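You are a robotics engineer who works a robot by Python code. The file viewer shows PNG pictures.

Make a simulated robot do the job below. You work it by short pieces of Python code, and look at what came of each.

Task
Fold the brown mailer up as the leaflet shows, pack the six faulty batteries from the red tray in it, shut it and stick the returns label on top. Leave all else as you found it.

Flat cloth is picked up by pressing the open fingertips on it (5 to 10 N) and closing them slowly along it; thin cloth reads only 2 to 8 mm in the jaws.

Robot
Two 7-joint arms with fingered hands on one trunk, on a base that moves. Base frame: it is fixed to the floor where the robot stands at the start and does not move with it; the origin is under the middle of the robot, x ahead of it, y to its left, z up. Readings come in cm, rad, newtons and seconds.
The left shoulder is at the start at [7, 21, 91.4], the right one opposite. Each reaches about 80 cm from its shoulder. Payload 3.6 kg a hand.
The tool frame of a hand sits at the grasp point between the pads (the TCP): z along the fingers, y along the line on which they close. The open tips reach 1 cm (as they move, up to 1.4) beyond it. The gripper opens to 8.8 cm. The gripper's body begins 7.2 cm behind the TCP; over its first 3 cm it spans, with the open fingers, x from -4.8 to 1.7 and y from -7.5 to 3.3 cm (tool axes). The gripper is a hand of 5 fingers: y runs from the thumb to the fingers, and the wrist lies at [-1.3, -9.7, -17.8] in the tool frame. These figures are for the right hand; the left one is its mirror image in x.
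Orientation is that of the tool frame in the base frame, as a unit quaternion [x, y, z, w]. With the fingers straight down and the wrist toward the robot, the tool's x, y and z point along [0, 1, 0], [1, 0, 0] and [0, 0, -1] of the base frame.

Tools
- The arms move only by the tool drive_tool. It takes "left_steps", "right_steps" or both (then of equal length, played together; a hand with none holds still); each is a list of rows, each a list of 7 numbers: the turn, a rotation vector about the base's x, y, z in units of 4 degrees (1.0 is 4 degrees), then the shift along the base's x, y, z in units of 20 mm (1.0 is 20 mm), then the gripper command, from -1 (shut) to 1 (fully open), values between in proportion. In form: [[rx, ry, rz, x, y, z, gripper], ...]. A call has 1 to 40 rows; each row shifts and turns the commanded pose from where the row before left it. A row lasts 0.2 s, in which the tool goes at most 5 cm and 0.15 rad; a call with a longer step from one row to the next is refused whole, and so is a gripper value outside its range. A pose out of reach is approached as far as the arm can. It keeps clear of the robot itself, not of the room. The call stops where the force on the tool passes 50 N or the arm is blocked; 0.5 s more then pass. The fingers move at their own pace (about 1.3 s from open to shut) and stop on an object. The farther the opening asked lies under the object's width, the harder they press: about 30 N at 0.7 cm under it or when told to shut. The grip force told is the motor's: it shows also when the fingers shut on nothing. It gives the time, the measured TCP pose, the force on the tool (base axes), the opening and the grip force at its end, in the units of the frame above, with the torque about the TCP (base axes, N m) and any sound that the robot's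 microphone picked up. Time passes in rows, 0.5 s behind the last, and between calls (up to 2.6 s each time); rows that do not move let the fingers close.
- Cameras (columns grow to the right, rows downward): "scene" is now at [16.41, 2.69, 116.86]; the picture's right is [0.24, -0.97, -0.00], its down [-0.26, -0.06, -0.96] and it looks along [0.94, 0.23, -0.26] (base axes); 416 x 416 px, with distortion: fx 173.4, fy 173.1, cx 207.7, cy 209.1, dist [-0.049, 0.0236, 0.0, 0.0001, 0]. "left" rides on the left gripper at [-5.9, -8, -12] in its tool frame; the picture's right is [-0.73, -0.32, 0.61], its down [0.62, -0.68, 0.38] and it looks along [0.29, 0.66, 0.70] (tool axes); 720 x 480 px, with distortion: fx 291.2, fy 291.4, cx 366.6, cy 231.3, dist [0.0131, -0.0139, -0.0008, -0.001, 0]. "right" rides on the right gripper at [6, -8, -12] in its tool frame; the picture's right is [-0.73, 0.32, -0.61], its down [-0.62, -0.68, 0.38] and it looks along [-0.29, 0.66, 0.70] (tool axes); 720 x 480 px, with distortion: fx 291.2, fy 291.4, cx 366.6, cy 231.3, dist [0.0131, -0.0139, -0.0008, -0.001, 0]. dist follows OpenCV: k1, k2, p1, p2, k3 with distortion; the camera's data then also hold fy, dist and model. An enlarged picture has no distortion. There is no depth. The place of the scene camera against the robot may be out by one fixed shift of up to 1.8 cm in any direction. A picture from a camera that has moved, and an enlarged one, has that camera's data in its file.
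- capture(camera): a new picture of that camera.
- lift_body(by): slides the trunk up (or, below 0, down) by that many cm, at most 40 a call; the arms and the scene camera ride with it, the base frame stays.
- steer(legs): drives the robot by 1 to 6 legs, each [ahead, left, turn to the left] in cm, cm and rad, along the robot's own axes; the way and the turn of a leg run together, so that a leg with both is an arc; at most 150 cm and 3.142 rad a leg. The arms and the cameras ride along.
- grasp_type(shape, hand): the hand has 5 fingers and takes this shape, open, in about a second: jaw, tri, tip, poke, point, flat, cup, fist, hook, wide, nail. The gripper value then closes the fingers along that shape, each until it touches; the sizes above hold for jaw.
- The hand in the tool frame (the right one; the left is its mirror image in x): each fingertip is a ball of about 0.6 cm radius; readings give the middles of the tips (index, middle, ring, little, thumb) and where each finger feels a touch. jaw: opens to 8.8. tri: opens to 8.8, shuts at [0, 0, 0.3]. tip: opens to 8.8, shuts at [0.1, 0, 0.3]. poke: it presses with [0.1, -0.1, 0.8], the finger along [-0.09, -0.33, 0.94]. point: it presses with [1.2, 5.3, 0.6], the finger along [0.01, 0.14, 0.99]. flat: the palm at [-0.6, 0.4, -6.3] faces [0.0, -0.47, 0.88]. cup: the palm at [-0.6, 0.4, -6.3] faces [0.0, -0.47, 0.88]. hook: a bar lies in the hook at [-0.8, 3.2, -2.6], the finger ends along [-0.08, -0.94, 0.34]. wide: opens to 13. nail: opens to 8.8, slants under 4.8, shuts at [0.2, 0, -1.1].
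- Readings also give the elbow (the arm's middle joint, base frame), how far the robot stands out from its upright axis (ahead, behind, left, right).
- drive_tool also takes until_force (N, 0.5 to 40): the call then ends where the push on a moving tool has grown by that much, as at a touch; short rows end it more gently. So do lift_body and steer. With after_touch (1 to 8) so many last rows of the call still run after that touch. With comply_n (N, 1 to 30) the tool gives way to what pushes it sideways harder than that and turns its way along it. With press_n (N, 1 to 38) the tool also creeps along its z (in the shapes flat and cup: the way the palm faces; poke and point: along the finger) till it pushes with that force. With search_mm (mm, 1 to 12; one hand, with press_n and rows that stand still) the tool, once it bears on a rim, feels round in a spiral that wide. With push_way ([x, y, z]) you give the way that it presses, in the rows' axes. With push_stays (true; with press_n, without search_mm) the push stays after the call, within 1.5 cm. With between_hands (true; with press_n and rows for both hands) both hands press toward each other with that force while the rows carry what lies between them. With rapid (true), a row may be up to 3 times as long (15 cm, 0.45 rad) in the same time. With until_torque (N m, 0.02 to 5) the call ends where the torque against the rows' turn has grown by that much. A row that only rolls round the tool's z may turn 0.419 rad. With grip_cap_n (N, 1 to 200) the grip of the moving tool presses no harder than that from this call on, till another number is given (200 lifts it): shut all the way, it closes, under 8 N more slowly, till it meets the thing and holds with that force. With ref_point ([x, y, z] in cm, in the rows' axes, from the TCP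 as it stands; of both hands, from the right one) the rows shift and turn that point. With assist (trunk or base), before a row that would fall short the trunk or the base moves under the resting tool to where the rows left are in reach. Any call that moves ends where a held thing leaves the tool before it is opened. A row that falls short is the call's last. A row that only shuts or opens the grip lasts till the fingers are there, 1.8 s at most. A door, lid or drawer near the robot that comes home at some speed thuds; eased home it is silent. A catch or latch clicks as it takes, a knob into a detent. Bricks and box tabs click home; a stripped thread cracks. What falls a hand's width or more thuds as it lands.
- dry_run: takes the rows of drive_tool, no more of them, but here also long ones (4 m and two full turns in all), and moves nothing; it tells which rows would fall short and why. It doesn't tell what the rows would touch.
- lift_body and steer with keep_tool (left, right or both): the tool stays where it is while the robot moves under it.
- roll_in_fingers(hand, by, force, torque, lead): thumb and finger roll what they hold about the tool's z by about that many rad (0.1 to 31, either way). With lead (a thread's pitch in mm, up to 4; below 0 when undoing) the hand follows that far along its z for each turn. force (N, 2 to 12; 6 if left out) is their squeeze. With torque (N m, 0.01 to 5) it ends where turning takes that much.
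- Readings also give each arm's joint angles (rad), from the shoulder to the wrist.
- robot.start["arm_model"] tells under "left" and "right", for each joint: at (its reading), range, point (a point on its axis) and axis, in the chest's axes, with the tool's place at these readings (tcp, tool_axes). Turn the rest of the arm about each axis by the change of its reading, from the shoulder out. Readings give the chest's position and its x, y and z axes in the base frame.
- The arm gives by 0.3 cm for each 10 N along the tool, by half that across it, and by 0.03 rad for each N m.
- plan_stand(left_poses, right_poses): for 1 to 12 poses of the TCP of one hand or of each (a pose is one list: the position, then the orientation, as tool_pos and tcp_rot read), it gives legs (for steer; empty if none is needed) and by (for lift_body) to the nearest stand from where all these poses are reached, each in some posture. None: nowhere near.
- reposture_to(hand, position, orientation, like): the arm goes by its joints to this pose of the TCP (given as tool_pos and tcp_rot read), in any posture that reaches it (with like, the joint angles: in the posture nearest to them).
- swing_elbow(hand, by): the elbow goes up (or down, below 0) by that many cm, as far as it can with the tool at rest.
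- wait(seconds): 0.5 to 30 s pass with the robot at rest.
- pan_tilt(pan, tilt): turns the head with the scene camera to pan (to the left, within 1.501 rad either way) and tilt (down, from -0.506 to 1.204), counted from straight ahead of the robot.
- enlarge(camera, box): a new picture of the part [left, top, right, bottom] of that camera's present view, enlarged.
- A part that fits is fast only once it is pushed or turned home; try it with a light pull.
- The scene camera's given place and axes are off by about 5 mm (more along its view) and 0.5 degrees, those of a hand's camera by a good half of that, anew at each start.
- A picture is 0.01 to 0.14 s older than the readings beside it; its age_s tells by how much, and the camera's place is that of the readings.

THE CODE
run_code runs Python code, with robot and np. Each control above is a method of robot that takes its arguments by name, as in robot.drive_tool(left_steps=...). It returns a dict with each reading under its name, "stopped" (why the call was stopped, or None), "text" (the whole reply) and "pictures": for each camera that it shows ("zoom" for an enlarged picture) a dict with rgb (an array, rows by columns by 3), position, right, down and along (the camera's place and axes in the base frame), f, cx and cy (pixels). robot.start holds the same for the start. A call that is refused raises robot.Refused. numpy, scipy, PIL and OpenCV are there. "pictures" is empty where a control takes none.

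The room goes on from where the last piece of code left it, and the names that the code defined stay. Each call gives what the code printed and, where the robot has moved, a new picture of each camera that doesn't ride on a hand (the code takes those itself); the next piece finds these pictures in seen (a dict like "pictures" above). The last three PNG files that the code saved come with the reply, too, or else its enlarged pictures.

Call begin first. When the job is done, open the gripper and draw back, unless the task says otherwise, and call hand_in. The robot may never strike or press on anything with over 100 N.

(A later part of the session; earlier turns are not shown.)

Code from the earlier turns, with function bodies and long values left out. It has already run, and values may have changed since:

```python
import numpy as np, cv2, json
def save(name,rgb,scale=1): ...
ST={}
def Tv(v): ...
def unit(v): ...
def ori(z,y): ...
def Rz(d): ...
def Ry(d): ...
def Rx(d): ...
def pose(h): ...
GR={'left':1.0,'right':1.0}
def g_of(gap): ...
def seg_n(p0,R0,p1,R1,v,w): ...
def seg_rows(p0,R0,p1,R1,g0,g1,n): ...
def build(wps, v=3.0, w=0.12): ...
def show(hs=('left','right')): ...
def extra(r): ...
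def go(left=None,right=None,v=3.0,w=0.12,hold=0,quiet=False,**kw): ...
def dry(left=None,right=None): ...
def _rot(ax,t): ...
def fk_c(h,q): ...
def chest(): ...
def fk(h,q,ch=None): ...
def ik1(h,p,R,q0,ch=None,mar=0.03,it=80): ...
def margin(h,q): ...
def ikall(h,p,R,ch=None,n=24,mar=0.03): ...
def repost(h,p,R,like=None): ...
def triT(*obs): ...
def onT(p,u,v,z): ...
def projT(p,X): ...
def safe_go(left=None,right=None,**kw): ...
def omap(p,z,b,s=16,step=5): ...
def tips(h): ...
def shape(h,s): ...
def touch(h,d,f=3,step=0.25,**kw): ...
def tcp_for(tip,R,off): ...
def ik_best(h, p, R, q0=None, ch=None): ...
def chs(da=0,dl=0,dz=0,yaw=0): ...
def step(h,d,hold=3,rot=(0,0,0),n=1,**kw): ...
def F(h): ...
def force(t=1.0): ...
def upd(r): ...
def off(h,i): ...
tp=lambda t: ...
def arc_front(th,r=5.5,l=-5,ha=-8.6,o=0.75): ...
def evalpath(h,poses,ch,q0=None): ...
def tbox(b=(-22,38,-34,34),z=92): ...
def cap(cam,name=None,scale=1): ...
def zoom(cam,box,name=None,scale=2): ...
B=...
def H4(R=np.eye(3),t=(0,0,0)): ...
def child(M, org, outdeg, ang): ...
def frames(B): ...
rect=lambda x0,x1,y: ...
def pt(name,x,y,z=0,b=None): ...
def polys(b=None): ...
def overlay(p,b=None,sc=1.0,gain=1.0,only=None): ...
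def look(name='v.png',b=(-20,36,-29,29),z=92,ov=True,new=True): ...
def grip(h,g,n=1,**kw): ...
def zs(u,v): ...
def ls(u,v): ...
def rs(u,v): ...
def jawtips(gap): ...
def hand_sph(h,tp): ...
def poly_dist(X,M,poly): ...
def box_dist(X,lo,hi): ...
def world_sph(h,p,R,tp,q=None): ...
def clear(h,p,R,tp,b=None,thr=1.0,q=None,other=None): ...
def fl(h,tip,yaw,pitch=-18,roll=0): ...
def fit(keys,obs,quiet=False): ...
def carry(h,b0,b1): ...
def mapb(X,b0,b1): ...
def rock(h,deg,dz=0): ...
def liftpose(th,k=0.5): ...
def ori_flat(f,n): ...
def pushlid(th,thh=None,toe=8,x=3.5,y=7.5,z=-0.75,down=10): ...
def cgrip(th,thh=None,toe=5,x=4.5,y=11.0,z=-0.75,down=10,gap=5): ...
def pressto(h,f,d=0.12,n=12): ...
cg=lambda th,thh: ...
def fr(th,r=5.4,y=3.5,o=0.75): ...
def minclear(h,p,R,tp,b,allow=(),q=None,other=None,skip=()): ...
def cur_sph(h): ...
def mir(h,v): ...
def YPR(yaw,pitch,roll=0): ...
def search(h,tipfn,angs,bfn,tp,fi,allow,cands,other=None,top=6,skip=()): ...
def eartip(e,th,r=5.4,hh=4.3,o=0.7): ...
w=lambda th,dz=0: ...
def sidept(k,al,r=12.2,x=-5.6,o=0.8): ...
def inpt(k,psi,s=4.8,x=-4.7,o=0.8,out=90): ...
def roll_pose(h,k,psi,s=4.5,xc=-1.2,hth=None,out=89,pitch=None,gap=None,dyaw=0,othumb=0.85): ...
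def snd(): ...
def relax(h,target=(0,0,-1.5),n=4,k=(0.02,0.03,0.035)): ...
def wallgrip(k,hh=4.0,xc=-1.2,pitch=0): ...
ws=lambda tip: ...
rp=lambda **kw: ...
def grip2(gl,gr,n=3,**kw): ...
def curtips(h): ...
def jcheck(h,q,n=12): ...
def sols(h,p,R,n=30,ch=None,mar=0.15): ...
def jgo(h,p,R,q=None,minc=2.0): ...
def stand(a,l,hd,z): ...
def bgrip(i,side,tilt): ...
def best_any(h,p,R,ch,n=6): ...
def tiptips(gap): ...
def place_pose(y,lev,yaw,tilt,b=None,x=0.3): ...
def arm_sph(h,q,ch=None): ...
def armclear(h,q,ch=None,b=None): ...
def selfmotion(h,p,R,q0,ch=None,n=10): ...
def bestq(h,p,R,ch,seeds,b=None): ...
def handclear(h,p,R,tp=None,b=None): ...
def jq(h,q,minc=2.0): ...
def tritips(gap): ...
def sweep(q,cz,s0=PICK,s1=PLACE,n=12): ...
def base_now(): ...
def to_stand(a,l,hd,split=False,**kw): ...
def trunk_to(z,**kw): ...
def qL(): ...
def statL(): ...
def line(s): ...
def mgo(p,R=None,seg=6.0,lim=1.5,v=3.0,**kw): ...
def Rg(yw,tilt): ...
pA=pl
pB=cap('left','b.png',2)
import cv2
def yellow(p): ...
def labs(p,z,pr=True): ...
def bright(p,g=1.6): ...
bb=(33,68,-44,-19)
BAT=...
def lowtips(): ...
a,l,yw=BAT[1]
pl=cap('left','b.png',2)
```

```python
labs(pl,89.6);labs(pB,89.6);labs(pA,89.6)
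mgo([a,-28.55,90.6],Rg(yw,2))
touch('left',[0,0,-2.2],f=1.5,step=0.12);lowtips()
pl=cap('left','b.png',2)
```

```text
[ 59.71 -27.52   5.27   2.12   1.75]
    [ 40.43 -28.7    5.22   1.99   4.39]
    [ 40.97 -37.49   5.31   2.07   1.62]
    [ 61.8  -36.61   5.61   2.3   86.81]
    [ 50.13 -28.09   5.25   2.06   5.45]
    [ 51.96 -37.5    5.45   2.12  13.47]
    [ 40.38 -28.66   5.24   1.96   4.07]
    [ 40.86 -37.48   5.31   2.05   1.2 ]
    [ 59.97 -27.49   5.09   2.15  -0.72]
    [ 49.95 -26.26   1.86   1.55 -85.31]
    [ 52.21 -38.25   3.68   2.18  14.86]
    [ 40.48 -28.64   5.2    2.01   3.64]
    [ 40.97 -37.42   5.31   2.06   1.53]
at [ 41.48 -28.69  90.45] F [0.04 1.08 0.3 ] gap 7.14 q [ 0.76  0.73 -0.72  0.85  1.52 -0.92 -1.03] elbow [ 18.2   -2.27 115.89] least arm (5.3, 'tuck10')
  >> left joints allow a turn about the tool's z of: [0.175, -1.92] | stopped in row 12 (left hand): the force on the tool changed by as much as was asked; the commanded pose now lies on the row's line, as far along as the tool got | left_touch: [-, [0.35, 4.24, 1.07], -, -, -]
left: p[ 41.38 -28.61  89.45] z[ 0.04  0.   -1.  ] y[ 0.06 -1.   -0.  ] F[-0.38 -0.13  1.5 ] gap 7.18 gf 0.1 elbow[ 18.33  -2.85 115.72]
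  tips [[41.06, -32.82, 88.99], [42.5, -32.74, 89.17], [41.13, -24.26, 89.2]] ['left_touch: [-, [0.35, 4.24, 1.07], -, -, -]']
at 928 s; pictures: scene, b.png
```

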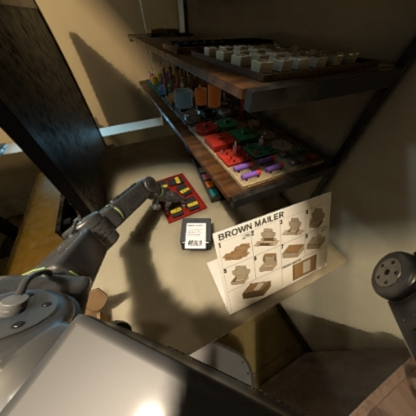

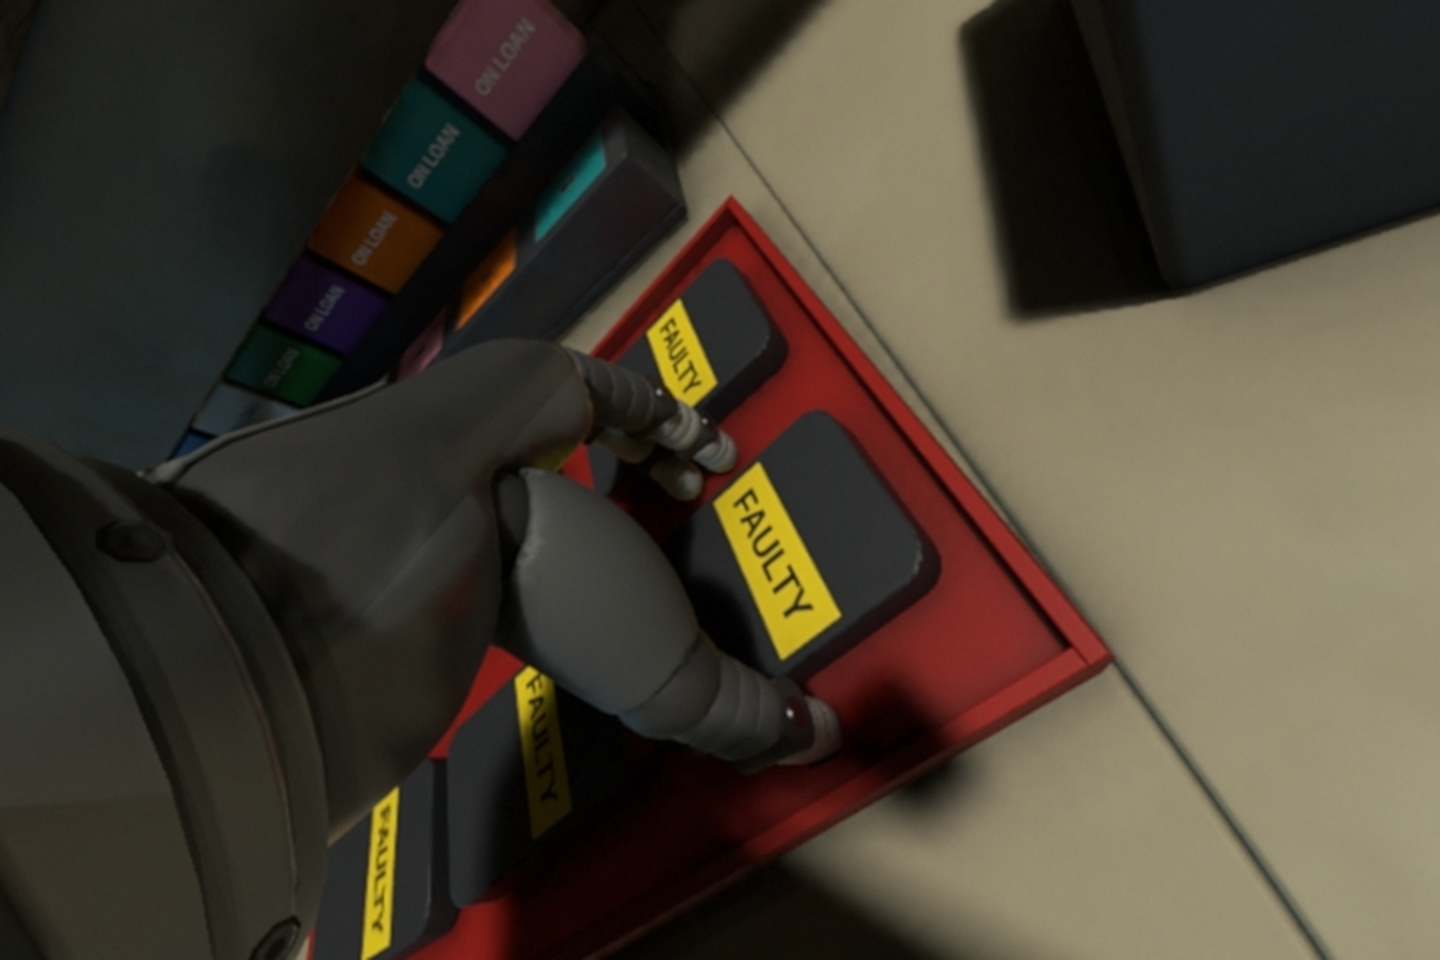

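```python
step('left',[0,0,0.06])
grip('left',g_of(4.2),n=3,grip_cap_n=12);lowtips()
p0,R0=pose('left')
go(left=(p0+[0,0,3],R0),v=0.6,hold=3);lowtips()
pl=cap('left','b.png',2)
```

```text
>> left joints allow a turn about the tool's z of: [0.175, -1.92] | left_touch: [[-0.75, 2.96, 0.42], [0.64, 2.77, 0.39], -, -, [-0.03, -2.8, 0.3]]
left: p[ 41.35 -28.55  89.4 ] z[ 0.04  0.   -1.  ] y[ 0.07 -1.    0.  ] F[ 0.36 -0.72  0.5 ] gap 4.99 gf 12.2 elbow[ 18.05  -2.69 115.76]
  tips [[40.89, -31.8, 89.07], [42.39, -31.61, 89.18], [41.16, -25.37, 89.12]] ['left_touch: [[-0.75, 2.96, 0.42], [0.64, 2.77, 0.39], -, -, [-0.03, -2.8, 0.3]]']
  >> left joints allow a turn about the tool's z of: [0.349, -1.745] | left_touch: [[-0.74, 2.78, 0.28], [0.69, 2.76, 0.33], -, -, [0.0, -2.81, 0.31]]
left: p[ 41.48 -28.64  92.5 ] z[ 0.04  0.   -1.  ] y[ 0.07 -1.   -0.  ] F[-0.54  0.34 -1.  ] gap 5.06 gf 12.0 elbow[ 18.53  -1.21 116.8 ]
  tips [[40.97, -31.74, 92.11], [42.36, -31.66, 92.19], [41.29, -25.45, 92.23]] ['left_touch: [[-0.74, 2.78, 0.28], [0.69, 2.76, 0.33], -, -, [0.0, -2.81, 0.31]]']
at 932 s; pictures: scene, b.png
```

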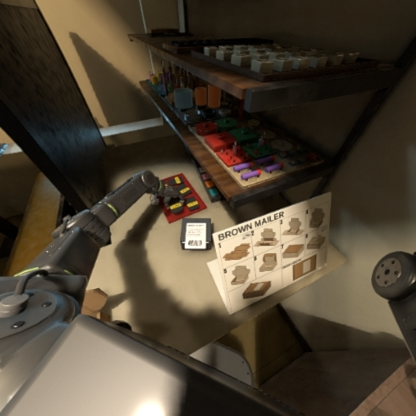

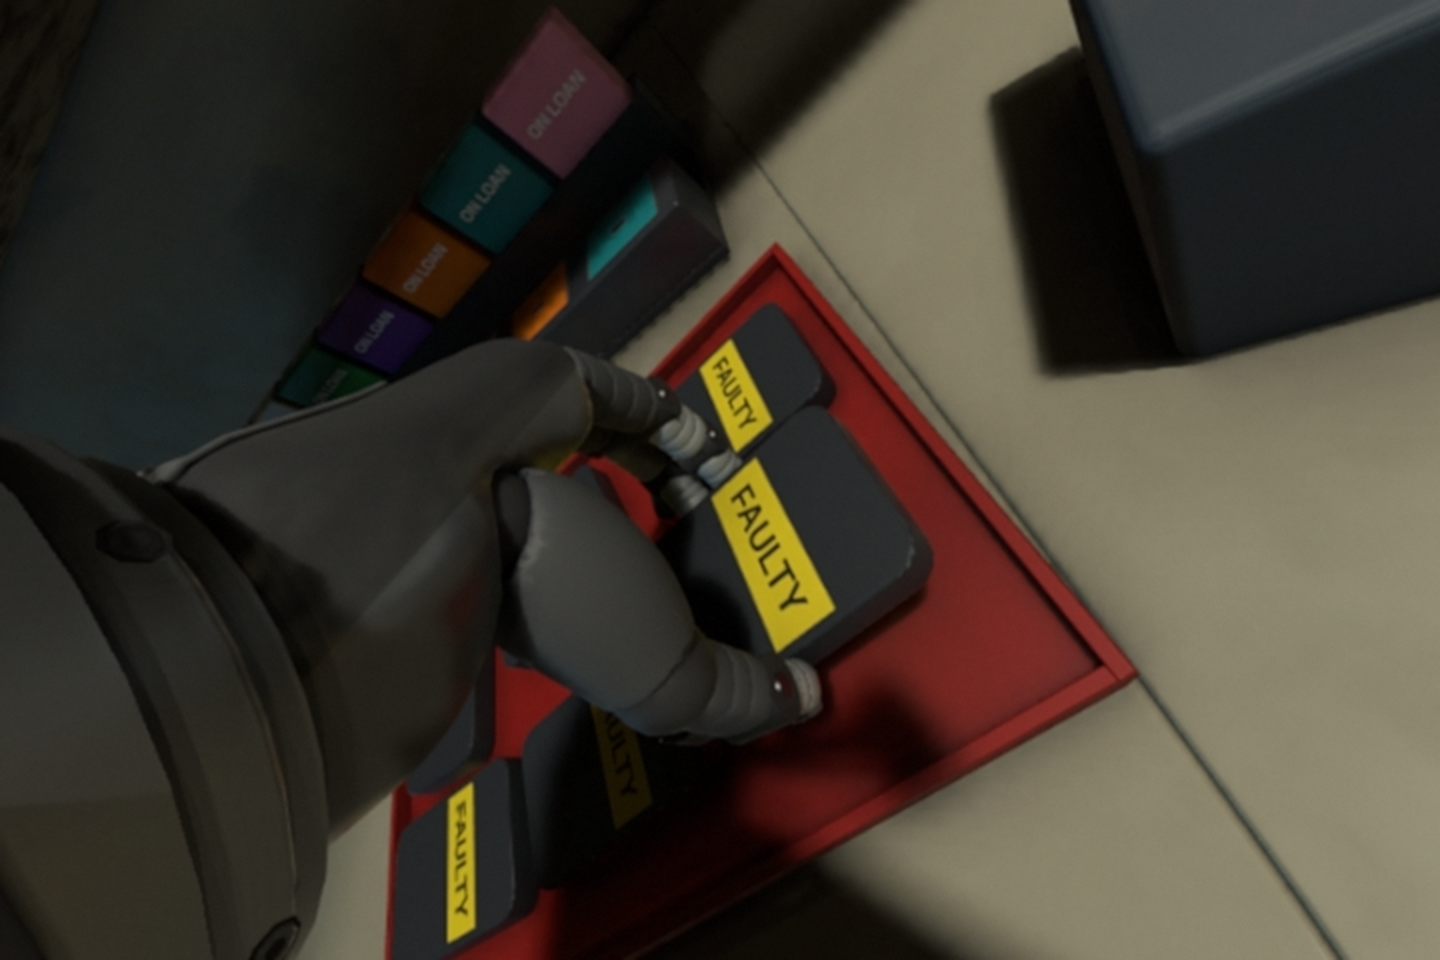

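```python
def to_carry():
    p0,R0=pose('left')
    if p0[2]<99: mgo([p0[0],p0[1],99],R0)
    mgo([min(p0[0],46),-26.5,102],Rg(0,8))
    trunk_to(138.3)
    c=chest()[0];mgo([c[0]+62,c[1]-10,121],Rg(0,12));statL()
to_carry()
print(sweep(qL(),138.3,base_now(),line(55)))
assert sweep(qL(),138.3,base_now(),line(55))[1][0]>2.5
to_stand(*line(55));statL();lowtips()
upd(robot.pan_tilt(pan=0.75,tilt=0.85))
mgo(pt('base',-1.5,-3.5,31),Rg(0,8))
mgo(pt('base',-1.0,-4.0,13),Rg(0,4));statL();lowtips()
look('v.png',b=(-16,16,0,35),z=92)
```

```text
at [ 41.45 -28.73  98.95] F [ 0.49  0.7  -1.4 ] gap 4.9 q [ 0.8   0.86 -0.7   1.11  1.47 -1.04 -0.81] elbow [ 19.36   0.94 118.88] least arm (4.8, 'tuck10')
at [ 41.42 -26.27 102.08] F [ 0.09  0.35 -1.4 ] gap 4.87 q [ 0.76  0.98 -0.67  1.28  1.47 -1.04 -0.81] elbow [ 19.58   4.3  120.22] least arm (3.8, 'tuck10')
chest [-27.46 -12.76 138.  ] None
at [ 34.79 -22.81 120.92] F [ 0.09  0.03 -0.8 ] gap 5.08 q [ 0.75  1.32 -0.59  1.82  1.51 -1.11 -0.47] elbow [ 18.35  12.28 133.22] least arm (4.6, 'partition4')
  q [ 0.75  1.32 -0.59  1.82  1.51 -1.11 -0.47] margin 0.3 elbow [ 18.35  12.28 133.22] arm (5.5, 'partition3') hand (8.78, 'shelf/f1')
((5.4, 'partition3'), (4.21, 'tuck/thumb'))
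base [-60.03  18.83 -44.95] chest [-59.68  18.85 138.24] stopped None
  q [ 0.75  1.32 -0.59  1.82  1.51 -1.11 -0.47] margin 0.3 elbow [-13.89  44.2  133.28] arm (19.7, 'tuck1') hand (6.68, 'tuck/f1')
  tips [[2.14, 5.76, 120.38], [3.42, 5.87, 120.71], [2.61, 12.17, 120.57]] ['left_touch: [[-0.67, 2.8, 0.44], [0.68, 2.74, 0.27], -, -, [-0.19, -2.8, 0.36]]']
at [ -1.37  14.04 119.26] F [ 0.09  0.35 -1.3 ] gap 5.04 q [ 0.56  1.62 -0.63  1.98  1.76 -0.86 -0.52] elbow [-17.06  49.14 139.35] least arm (19.6, 'tuck0')
at [ -1.11  13.67 101.38] F [ 0.12  0.57 -0.3 ] gap 4.93 q [ 0.36  1.33 -0.78  1.71  1.66 -0.63 -0.73] elbow [-15.67  46.18 130.3 ] least arm (6.3, 'tuck0')
  q [ 0.36  1.33 -0.78  1.71  1.66 -0.63 -0.73] margin 0.78 elbow [-15.67  46.18 130.3 ] arm (6.3, 'tuck0') hand (5.23, 'lid/palm')
  tips [[-1.83, 10.5, 101.01], [-0.43, 10.59, 101.1], [-0.97, 16.85, 101.16]] ['left_touch: [[-0.69, 2.67, 0.35], [0.67, 2.78, 0.3], -, -, [0.14, -2.95, 0.22]]']
at 950 s; pictures: scene, v.png
```

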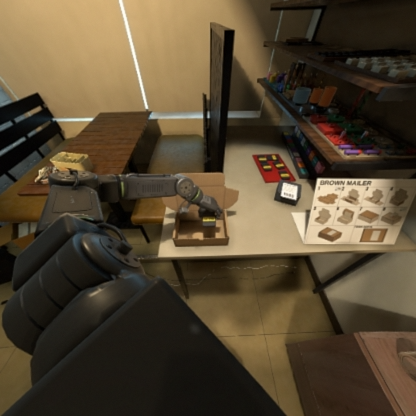

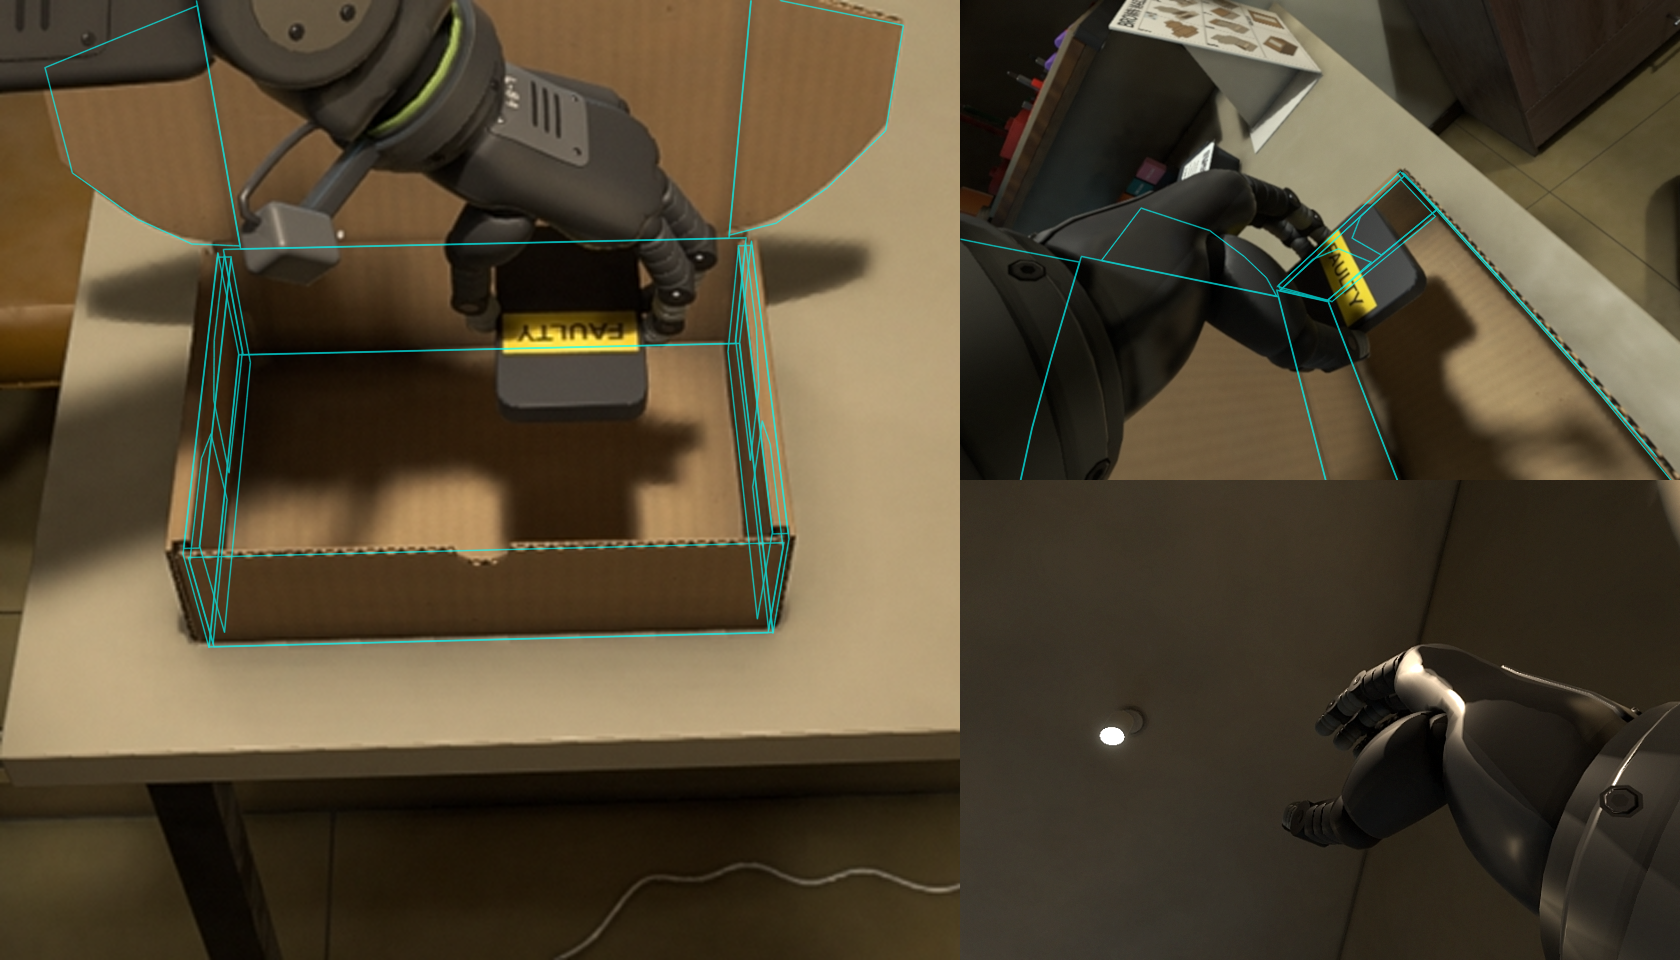

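```python
def place(y,lev,tilt,x=0.0,R=None,gap=6.5):
    R=R or Rg(B['yaw'],tilt);zt=89.35+1.15*lev
    p=pt('base',x,y,0);p[2]=zt
    print('model clear',minclear('left',p,R,tritips(gap),B,skip=('base','table')))
    mgo(p+[0,0,8],R,lim=0.8);mgo(p+[0,0,1.0],R,v=2.0,lim=0.8,until_force=4)
    touch('left',[0,0,-2.0],f=1.5,step=0.12);lowtips()
    grip('left',g_of(gap),n=3);lowtips()
    p0,R0=pose('left');go(left=(p0+[0,0,2.5],R0),v=0.8,quiet=True)
    mgo(p0+[-1.0,0,12],R0,lim=0.8)
place(-4.1,0,2)
look('v.png',b=(-16,16,0,35),z=92)
```

```text
model clear (1.23, 'r2R/f1')
at [ 0.23 13.09 97.35] F [ 0.06  0.13 -1.4 ] gap 5.02 q [ 0.38  1.2  -0.78  1.52  1.71 -0.68 -0.88] elbow [-15.76  44.33 126.8 ] least arm (3.9, 'tuck0')
at [ 0.19 13.06 90.39] F [ 0.53  0.29 -1.1 ] gap 5.02 q [ 0.35  1.04 -0.81  1.31  1.76 -0.63 -1.08] elbow [-16.5   41.72 122.54] least arm (3.5, 'lid0')
  >> left joints allow a turn about the tool's z of: [1.047, -0.175] | stopped in row 12 (left hand): the force on the tool changed by as much as was asked; the commanded pose now lies on the row's line, as far along as the tool got | left_touch: [[-0.76, 2.86, 0.37], [0.78, 2.69, 0.21], -, -, [0.04, -2.83, 0.3]]
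left: p[ 0.3  13.22 89.25] z[ 0.04  0.   -1.  ] y[-0. -1. -0.] F[-0.34 -0.23  0.7 ] gap 5.02 gf 12.0 elbow[-16.89  41.08 121.99]
  tips [[-0.42, 10.04, 88.9], [1.06, 10.06, 88.96], [0.35, 16.5, 88.93]] ['left_touch: [[-0.76, 2.86, 0.37], [0.78, 2.69, 0.21], -, -, [0.04, -2.83, 0.3]]']
  >> left joints allow a turn about the tool's z of: [1.047, -0.175]
left: p[ 0.3  13.23 89.24] z[ 0.04  0.   -1.  ] y[-0. -1. -0.] F[ 0.79  0.17 -0.2 ] gap 6.52 gf 0.1 elbow[-16.89  41.08 121.99]
  tips [[-0.38, 9.28, 89.01], [1.0, 9.3, 88.9], [0.33, 17.3, 88.94]] []
at [ -0.69  13.13 101.18] F [-0.27 -0.73 -0.1 ] gap 6.52 q [ 0.38  1.3  -0.76  1.66  1.69 -0.69 -0.77] elbow [-15.49  45.41 129.61] least arm (4.1, 'tuck0')
at 963 s; pictures: scene, v.png
```

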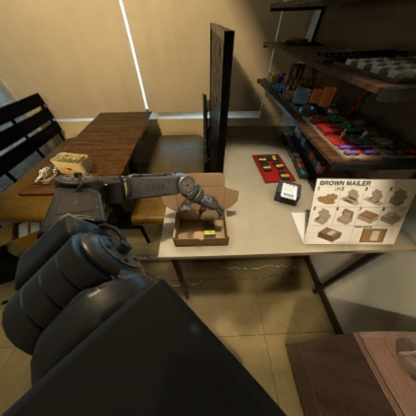

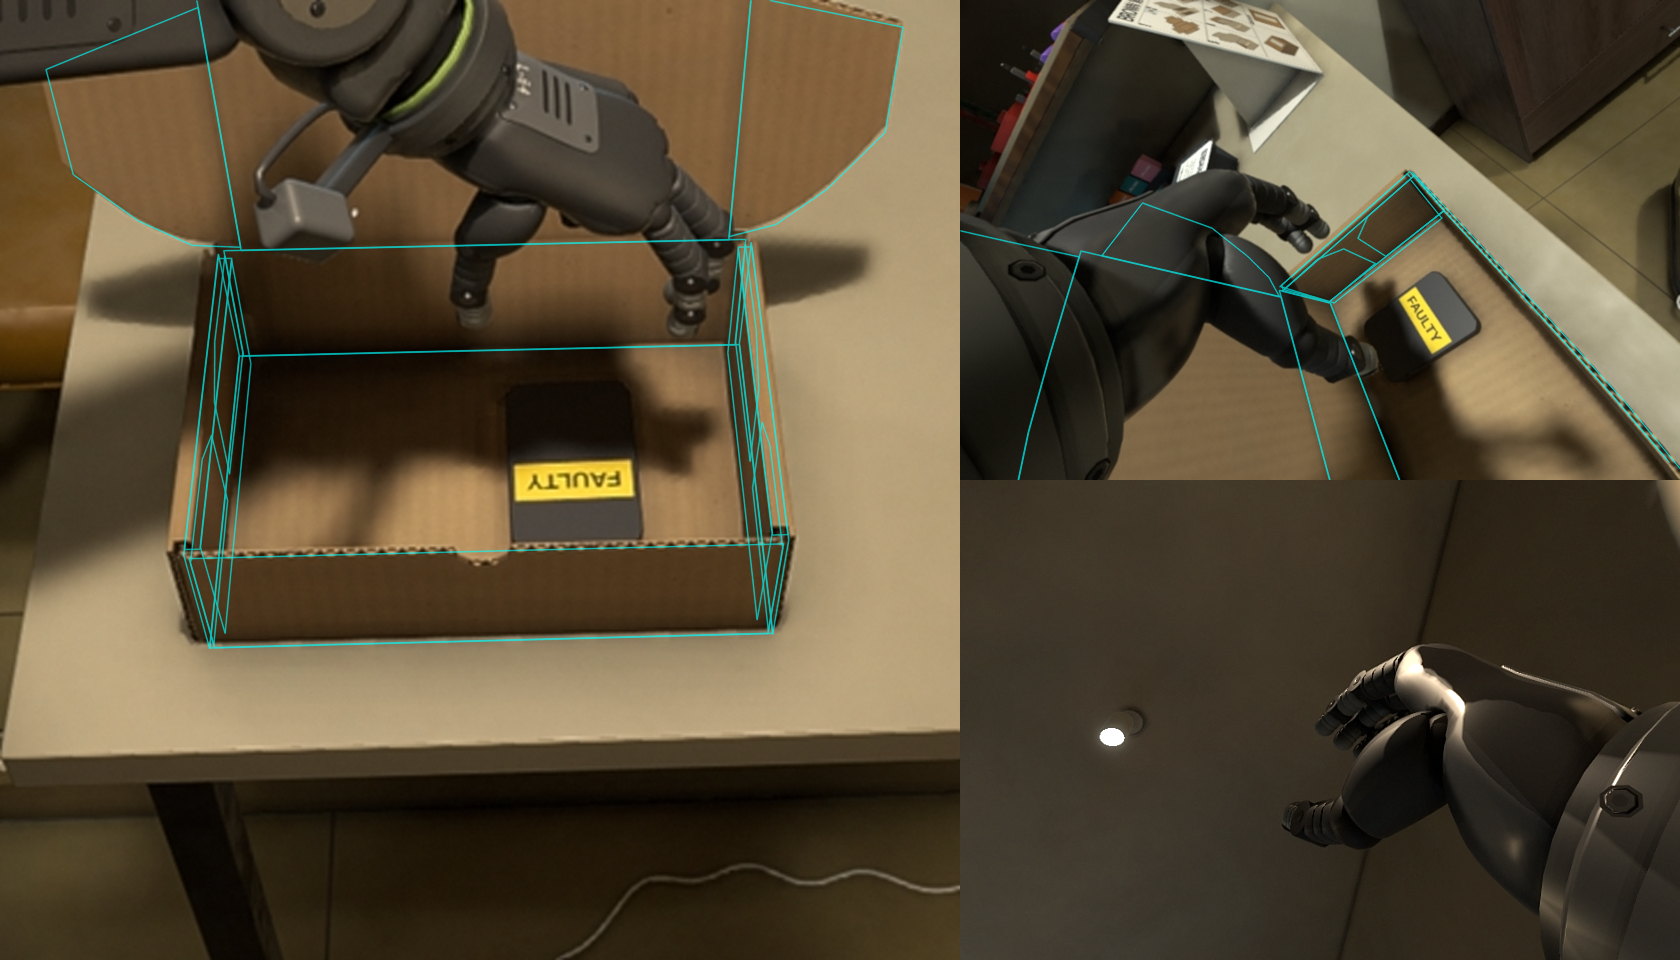

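```python
def to_tray(s=10,cz=132):
    p0,R0=pose('left')
    mgo([-1.5,p0[1]*0.5+6,121],Rg(0,10))
    c=chest()[0];mgo([c[0]+62,c[1]-10,121],Rg(0,12))
    sw=sweep(qL(),c[2],base_now(),line(10));print('sweep',sw);assert sw[1][0]>2.5 and sw[0][0]>2.5
    to_stand(*line(10))
    mgo([41,-26,110],Rg(0,10))
    if s<10:
        mgo([44,-27,104],Rg(0,10));to_stand(*line(s))
    trunk_to(cz,keep_tool='left');statL()
def near_lab(p,a,l,yw,z=89.6):
    e=np.array([a,l])+Rz(yw).apply([-0.95,-0.1,0])[:2]
    L=[x for x in labs(p,z,False) if 4.8<x[2]<5.8 and 1.7<x[3]<2.4]
    if not L: return None
    x=min(L,key=lambda x:np.hypot(x[0]-e[0],x[1]-e[1]));print('  label',np.round(x,2),'expected',e);return x
def pre_pick(i,tilt=2,gap=6.8,dl=0.0):
    a,l,yw=BAT[i];R=Rg(yw,tilt)
    p0,_=pose('left');mgo([(p0[0]+a)/2,max(l,-29),99],R)
    GR['left']=g_of(gap);mgo([a,l+dl,93.5],R)
    p=cap('left');near_lab(p,a,l,yw);return p
def down_pick(i,tilt=2,dl=0.0,da=0.0):
    a,l,yw=BAT[i];R=Rg(yw,tilt)
    mgo([a+da,l+dl,90.8],R);touch('left',[0,0,-2.2],f=1.5,step=0.12);t=lowtips()
    return t[[0,1,4],2].min()
def close_lift():
    step('left',[0,0,0.06]);grip('left',g_of(4.2),n=3,grip_cap_n=12);lowtips()
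    p0,R0=pose('left');go(left=(p0+[0,0,3],R0),v=0.6,hold=3);lowtips()
    assert 4.6<ST['left_finger_gap']<5.6
to_tray(8,131)
BAT[2]=(41.85,-37.3,1.4)
pre_pick(2)
zl=down_pick(2)
pl=cap('left','b.png',2)
```

```text
at [ -1.56  12.72 120.98] F [-0.06 -0.44  0.  ] gap 6.52 q [ 0.57  1.57 -0.56  2.    1.69 -0.92 -0.46] elbow [-16.56  48.83 138.48] least arm (8.4, 'tuck0')
at [  2.44   8.72 121.09] F [0.28 0.42 0.3 ] gap 6.53 q [ 0.73  1.31 -0.57  1.83  1.5  -1.12 -0.46] elbow [-13.95  43.81 132.89] least arm (19.7, 'tuck1')
sweep ((6.1, 'partition3'), (4.25, 'tuck/thumb'))
base [-27.84 -11.92 -44.66] chest [-27.59 -12.3  138.39] stopped None
at [ 41.08 -25.87 109.99] F [ 0.58 -0.43 -0.5 ] gap 6.53 q [ 0.77  0.98 -0.66  1.34  1.42 -1.05 -0.78] elbow [ 19.26   5.39 126.46] least arm (4.8, 'partition4')
at [ 43.91 -26.97 104.15] F [ 0.09  0.35 -0.3 ] gap 6.53 q [ 0.8   0.82 -0.67  1.02  1.43 -1.   -1.02] elbow [ 18.75   0.87 124.43] least arm (5.7, 'partition4')
base [-26.69 -13.41 -44.77] chest [-26.68 -14.05 138.42] stopped None
chest [-26.51 -14.08 130.92] None
  q [ 0.89  0.9  -0.67  1.16  1.42 -1.13 -0.88] margin 0.29 elbow [ 21.86   0.18 119.78] arm (6.0, 'partition5') hand (5.36, 'shelf/palm')
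at [ 43.45 -28.94  99.12] F [-0.41 -0.04  0.5 ] gap 6.53 q [ 0.82  0.85 -0.65  1.06  1.49 -1.12 -0.9 ] elbow [ 20.82  -0.52 117.77] least arm (5.7, 'tuck10')
at [ 42.08 -37.25  93.71] F [-0.42  0.28 -0.9 ] gap 6.76 q [ 0.93  0.57 -0.71  0.74  1.39 -1.01 -0.98] elbow [ 19.66  -9.48 116.54] least arm (6.0, 'shelf0')
  label [ 40.84 -37.21   5.21   2.01   1.63] expected [ 40.9  -37.42]
at [ 41.87 -37.43  90.62] F [-0.57  0.12 -0.4 ] gap 6.76 q [ 0.92  0.52 -0.69  0.62  1.4  -0.97 -1.08] elbow [ 19.05 -10.68 115.81] least arm (7.2, 'shelf0')
  >> left joints allow a turn about the tool's z of: [0.0, -2.094] | stopped in row 12 (left hand): the force on the tool changed by as much as was asked; the commanded pose now lies on the row's line, as far along as the tool got | left_touch: [-, [0.49, 4.43, 0.68], -, -, -]
left: p[ 41.71 -37.51  89.29] z[ 0.03 -0.   -1.  ] y[ 0.03 -1.    0.  ] F[ 0.16 -0.16  0.3 ] gap 6.76 gf 0.0 elbow[ 18.96 -11.68 115.8 ]
  tips [[41.14, -41.52, 88.98], [42.57, -41.51, 89.02], [41.61, -33.45, 89.02]] ['left_touch: [-, [0.49, 4.43, 0.68], -, -, -]']
at 989 s; pictures: scene, b.png
```

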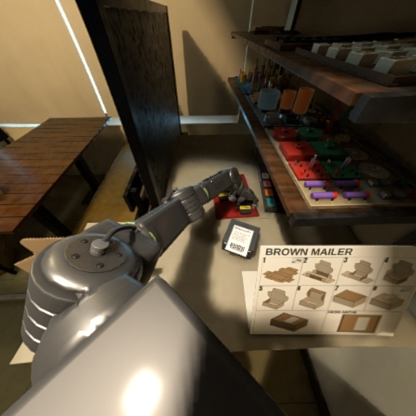

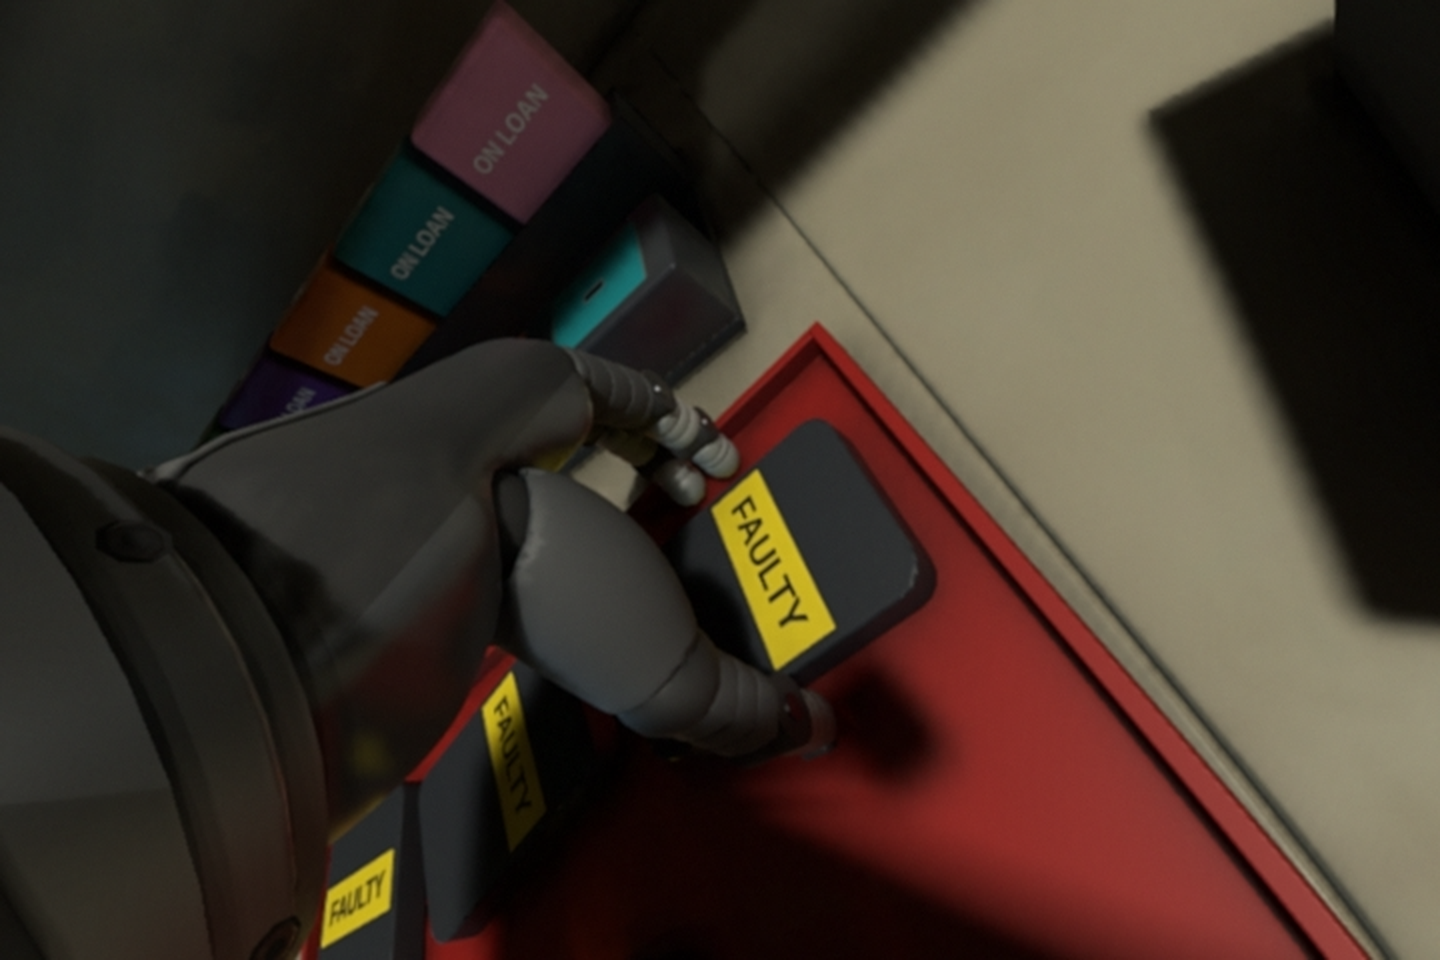

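```python
def to_box(y):
    p0,R0=pose('left')
    if p0[2]<97: mgo([p0[0],p0[1],97],R0)
    mgo([min(p0[0],47),-27,102],Rg(0,8))
    if chest()[0][2]<130: trunk_to(131,keep_tool='left')
    if np.hypot(*(np.array(base_now()[:2])-line(10)[:2]))>2.5: to_stand(*line(10))
    trunk_to(138.3)
    c=chest()[0];mgo([c[0]+62,c[1]-10,121],Rg(0,12))
    sw=sweep(qL(),138.3,base_now(),line(55));print('sweep',sw);assert sw[1][0]>2.5 and sw[0][0]>2.5
    assert 4.6<ST['left_finger_gap']<5.6
    to_stand(*line(55))
    mgo(pt('base',-1.5,min(y,0),32),Rg(0,8))
    mgo(pt('base',-1.0,y,14),Rg(0,4));lowtips()
close_lift()
to_box(3.7)
place(3.7,0,2)
look('v.png',b=(-16,16,0,35),z=92)
```

```text
>> left joints allow a turn about the tool's z of: [0.0, -2.094] | left_touch: [[-0.71, 2.85, 0.31], [0.72, 2.74, 0.24], -, -, [0.07, -2.77, 0.22]]
left: p[ 41.81 -37.54  89.26] z[ 0.03  0.   -1.  ] y[ 0.03 -1.    0.  ] F[-0.06 -0.44  0.2 ] gap 5.16 gf 12.1 elbow[ 18.51 -11.64 115.91]
  tips [[41.23, -40.67, 88.94], [42.56, -40.58, 88.96], [41.78, -34.34, 88.92]] ['left_touch: [[-0.71, 2.85, 0.31], [0.72, 2.74, 0.24], -, -, [0.07, -2.77, 0.22]]']
  >> left joints allow a turn about the tool's z of: [0.175, -1.745] | left_touch: [[-0.61, 2.7, 0.31], [0.72, 2.73, 0.33], -, -, [-0.07, -2.93, 0.25]]
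left: p[ 41.64 -37.43  92.24] z[ 0.03  0.   -1.  ] y[ 0.03 -1.    0.  ] F[-0.14 -0.79 -1.8 ] gap 5.16 gf 11.7 elbow[ 19.18  -9.5  115.94]
  tips [[41.06, -40.55, 91.92], [42.39, -40.47, 91.94], [41.61, -34.23, 91.9]] ['left_touch: [[-0.61, 2.7, 0.31], [0.72, 2.73, 0.33], -, -, [-0.07, -2.93, 0.25]]']
at [ 41.69 -37.39  97.13] F [-0.28  1.39 -1.3 ] gap 5.16 q [ 0.92  0.63 -0.69  0.89  1.34 -1.07 -0.85] elbow [ 19.94  -7.8  117.21] least arm (5.4, 'shelf0')
at [ 41.56 -26.9  101.78] F [ 0.65  0.55 -1.6 ] gap 5.16 q [ 0.7   1.   -0.6   1.37  1.44 -1.07 -0.78] elbow [ 19.93   4.14 118.49] least arm (3.3, 'tuck10')
chest [-26.5  -14.08 138.33] None
at [ 35.37 -24.27 121.09] F [-0.54  0.34 -1.1 ] gap 4.95 q [ 0.68  1.29 -0.5   1.84  1.47 -1.15 -0.46] elbow [ 19.27  10.91 132.46] least arm (4.7, 'partition4')
sweep ((5.5, 'partition3'), (4.25, 'tuck/thumb'))
base [-60.35  19.47 -44.83] chest [-59.99  19.13 138.24] stopped None
at [ -1.34  17.44 120.16] F [ 0.12  0.57 -1.1 ] gap 4.94 q [ 0.45  1.78 -0.61  1.97  1.98 -0.74 -0.71] elbow [-19.14  50.75 143.98] least arm (20.2, 'tuck0')
at [ -0.93  21.13 102.16] F [-0.05  0.73 -1.5 ] gap 4.94 q [ 0.31  1.56 -0.9   1.72  2.11 -0.5  -1.13] elbow [-17.24  49.52 136.25] least arm (7.4, 'tuck0')
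  tips [[-1.64, 18.0, 101.85], [-0.16, 18.03, 101.92], [-0.95, 24.37, 101.92]] ['left_touch: [[-0.81, 2.66, 0.29], [0.81, 2.77, 0.33], -, -, [-0.16, -2.94, 0.19]]']
model clear (1.32, 'r2L/thumb')
at [ 0.28 21.07 97.39] F [-0.57 -0.2  -2.1 ] gap 4.94 q [ 0.31  1.39 -0.89  1.51  2.13 -0.58 -1.25] elbow [-16.99  47.49 131.64] least arm (4.5, 'tuck0')
at [ 0.21 21.05 90.24] F [-0.62 -0.64 -0.4 ] gap 4.93 q [ 0.26  1.2  -0.86  1.3   2.14 -0.57 -1.4 ] elbow [-17.35  45.43 126.2 ] least arm (2.7, 'fL0')
  >> left joints allow a turn about the tool's z of: [1.92, -0.349] | stopped in row 10 (left hand): the force on the tool changed by as much as was asked; the commanded pose now lies on the row's line, as far along as the tool got | left_touch: [[-0.77, 2.73, 0.27], [0.87, 2.66, 0.26], -, -, [0.03, -2.78, 0.26]]
left: p[ 0.27 20.76 89.26] z[ 0.04  0.   -1.  ] y[ 0. -1. -0.] F[-0.53 -0.29  1.1 ] gap 4.96 gf 11.8 elbow[-17.53  44.97 125.3 ]
  tips [[-0.56, 17.64, 88.93], [1.11, 17.67, 88.94], [0.29, 24.1, 89.09]] ['left_touch: [[-0.77, 2.73, 0.27], [0.87, 2.66, 0.26], -, -, [0.03, -2.78, 0.26]]']
  >> left joints allow a turn about the tool's z of: [1.92, -0.349] | left_touch: [-, [0.74, 5.0, -0.16], -, -, -]
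left: p[ 0.12 20.79 89.25] z[ 0.04  0.   -1.  ] y[ 0. -1. -0.] F[-0.78  1.    1.9 ] gap 6.52 gf 0.2 elbow[-17.53  44.97 125.3 ]
  tips [[-0.7, 16.95, 88.92], [0.8, 16.92, 88.9], [0.1, 24.82, 88.96]] ['left_touch: [-, [0.74, 5.0, -0.16], -, -, -]']
at [ -0.98  20.8  101.34] F [0.53 0.29 0.5 ] gap 6.51 q [ 0.26  1.51 -0.83  1.68  2.11 -0.54 -1.13] elbow [-16.88  48.77 135.01] least arm (5.1, 'tuck0')
at 1023 s; pictures: scene, v.png
```

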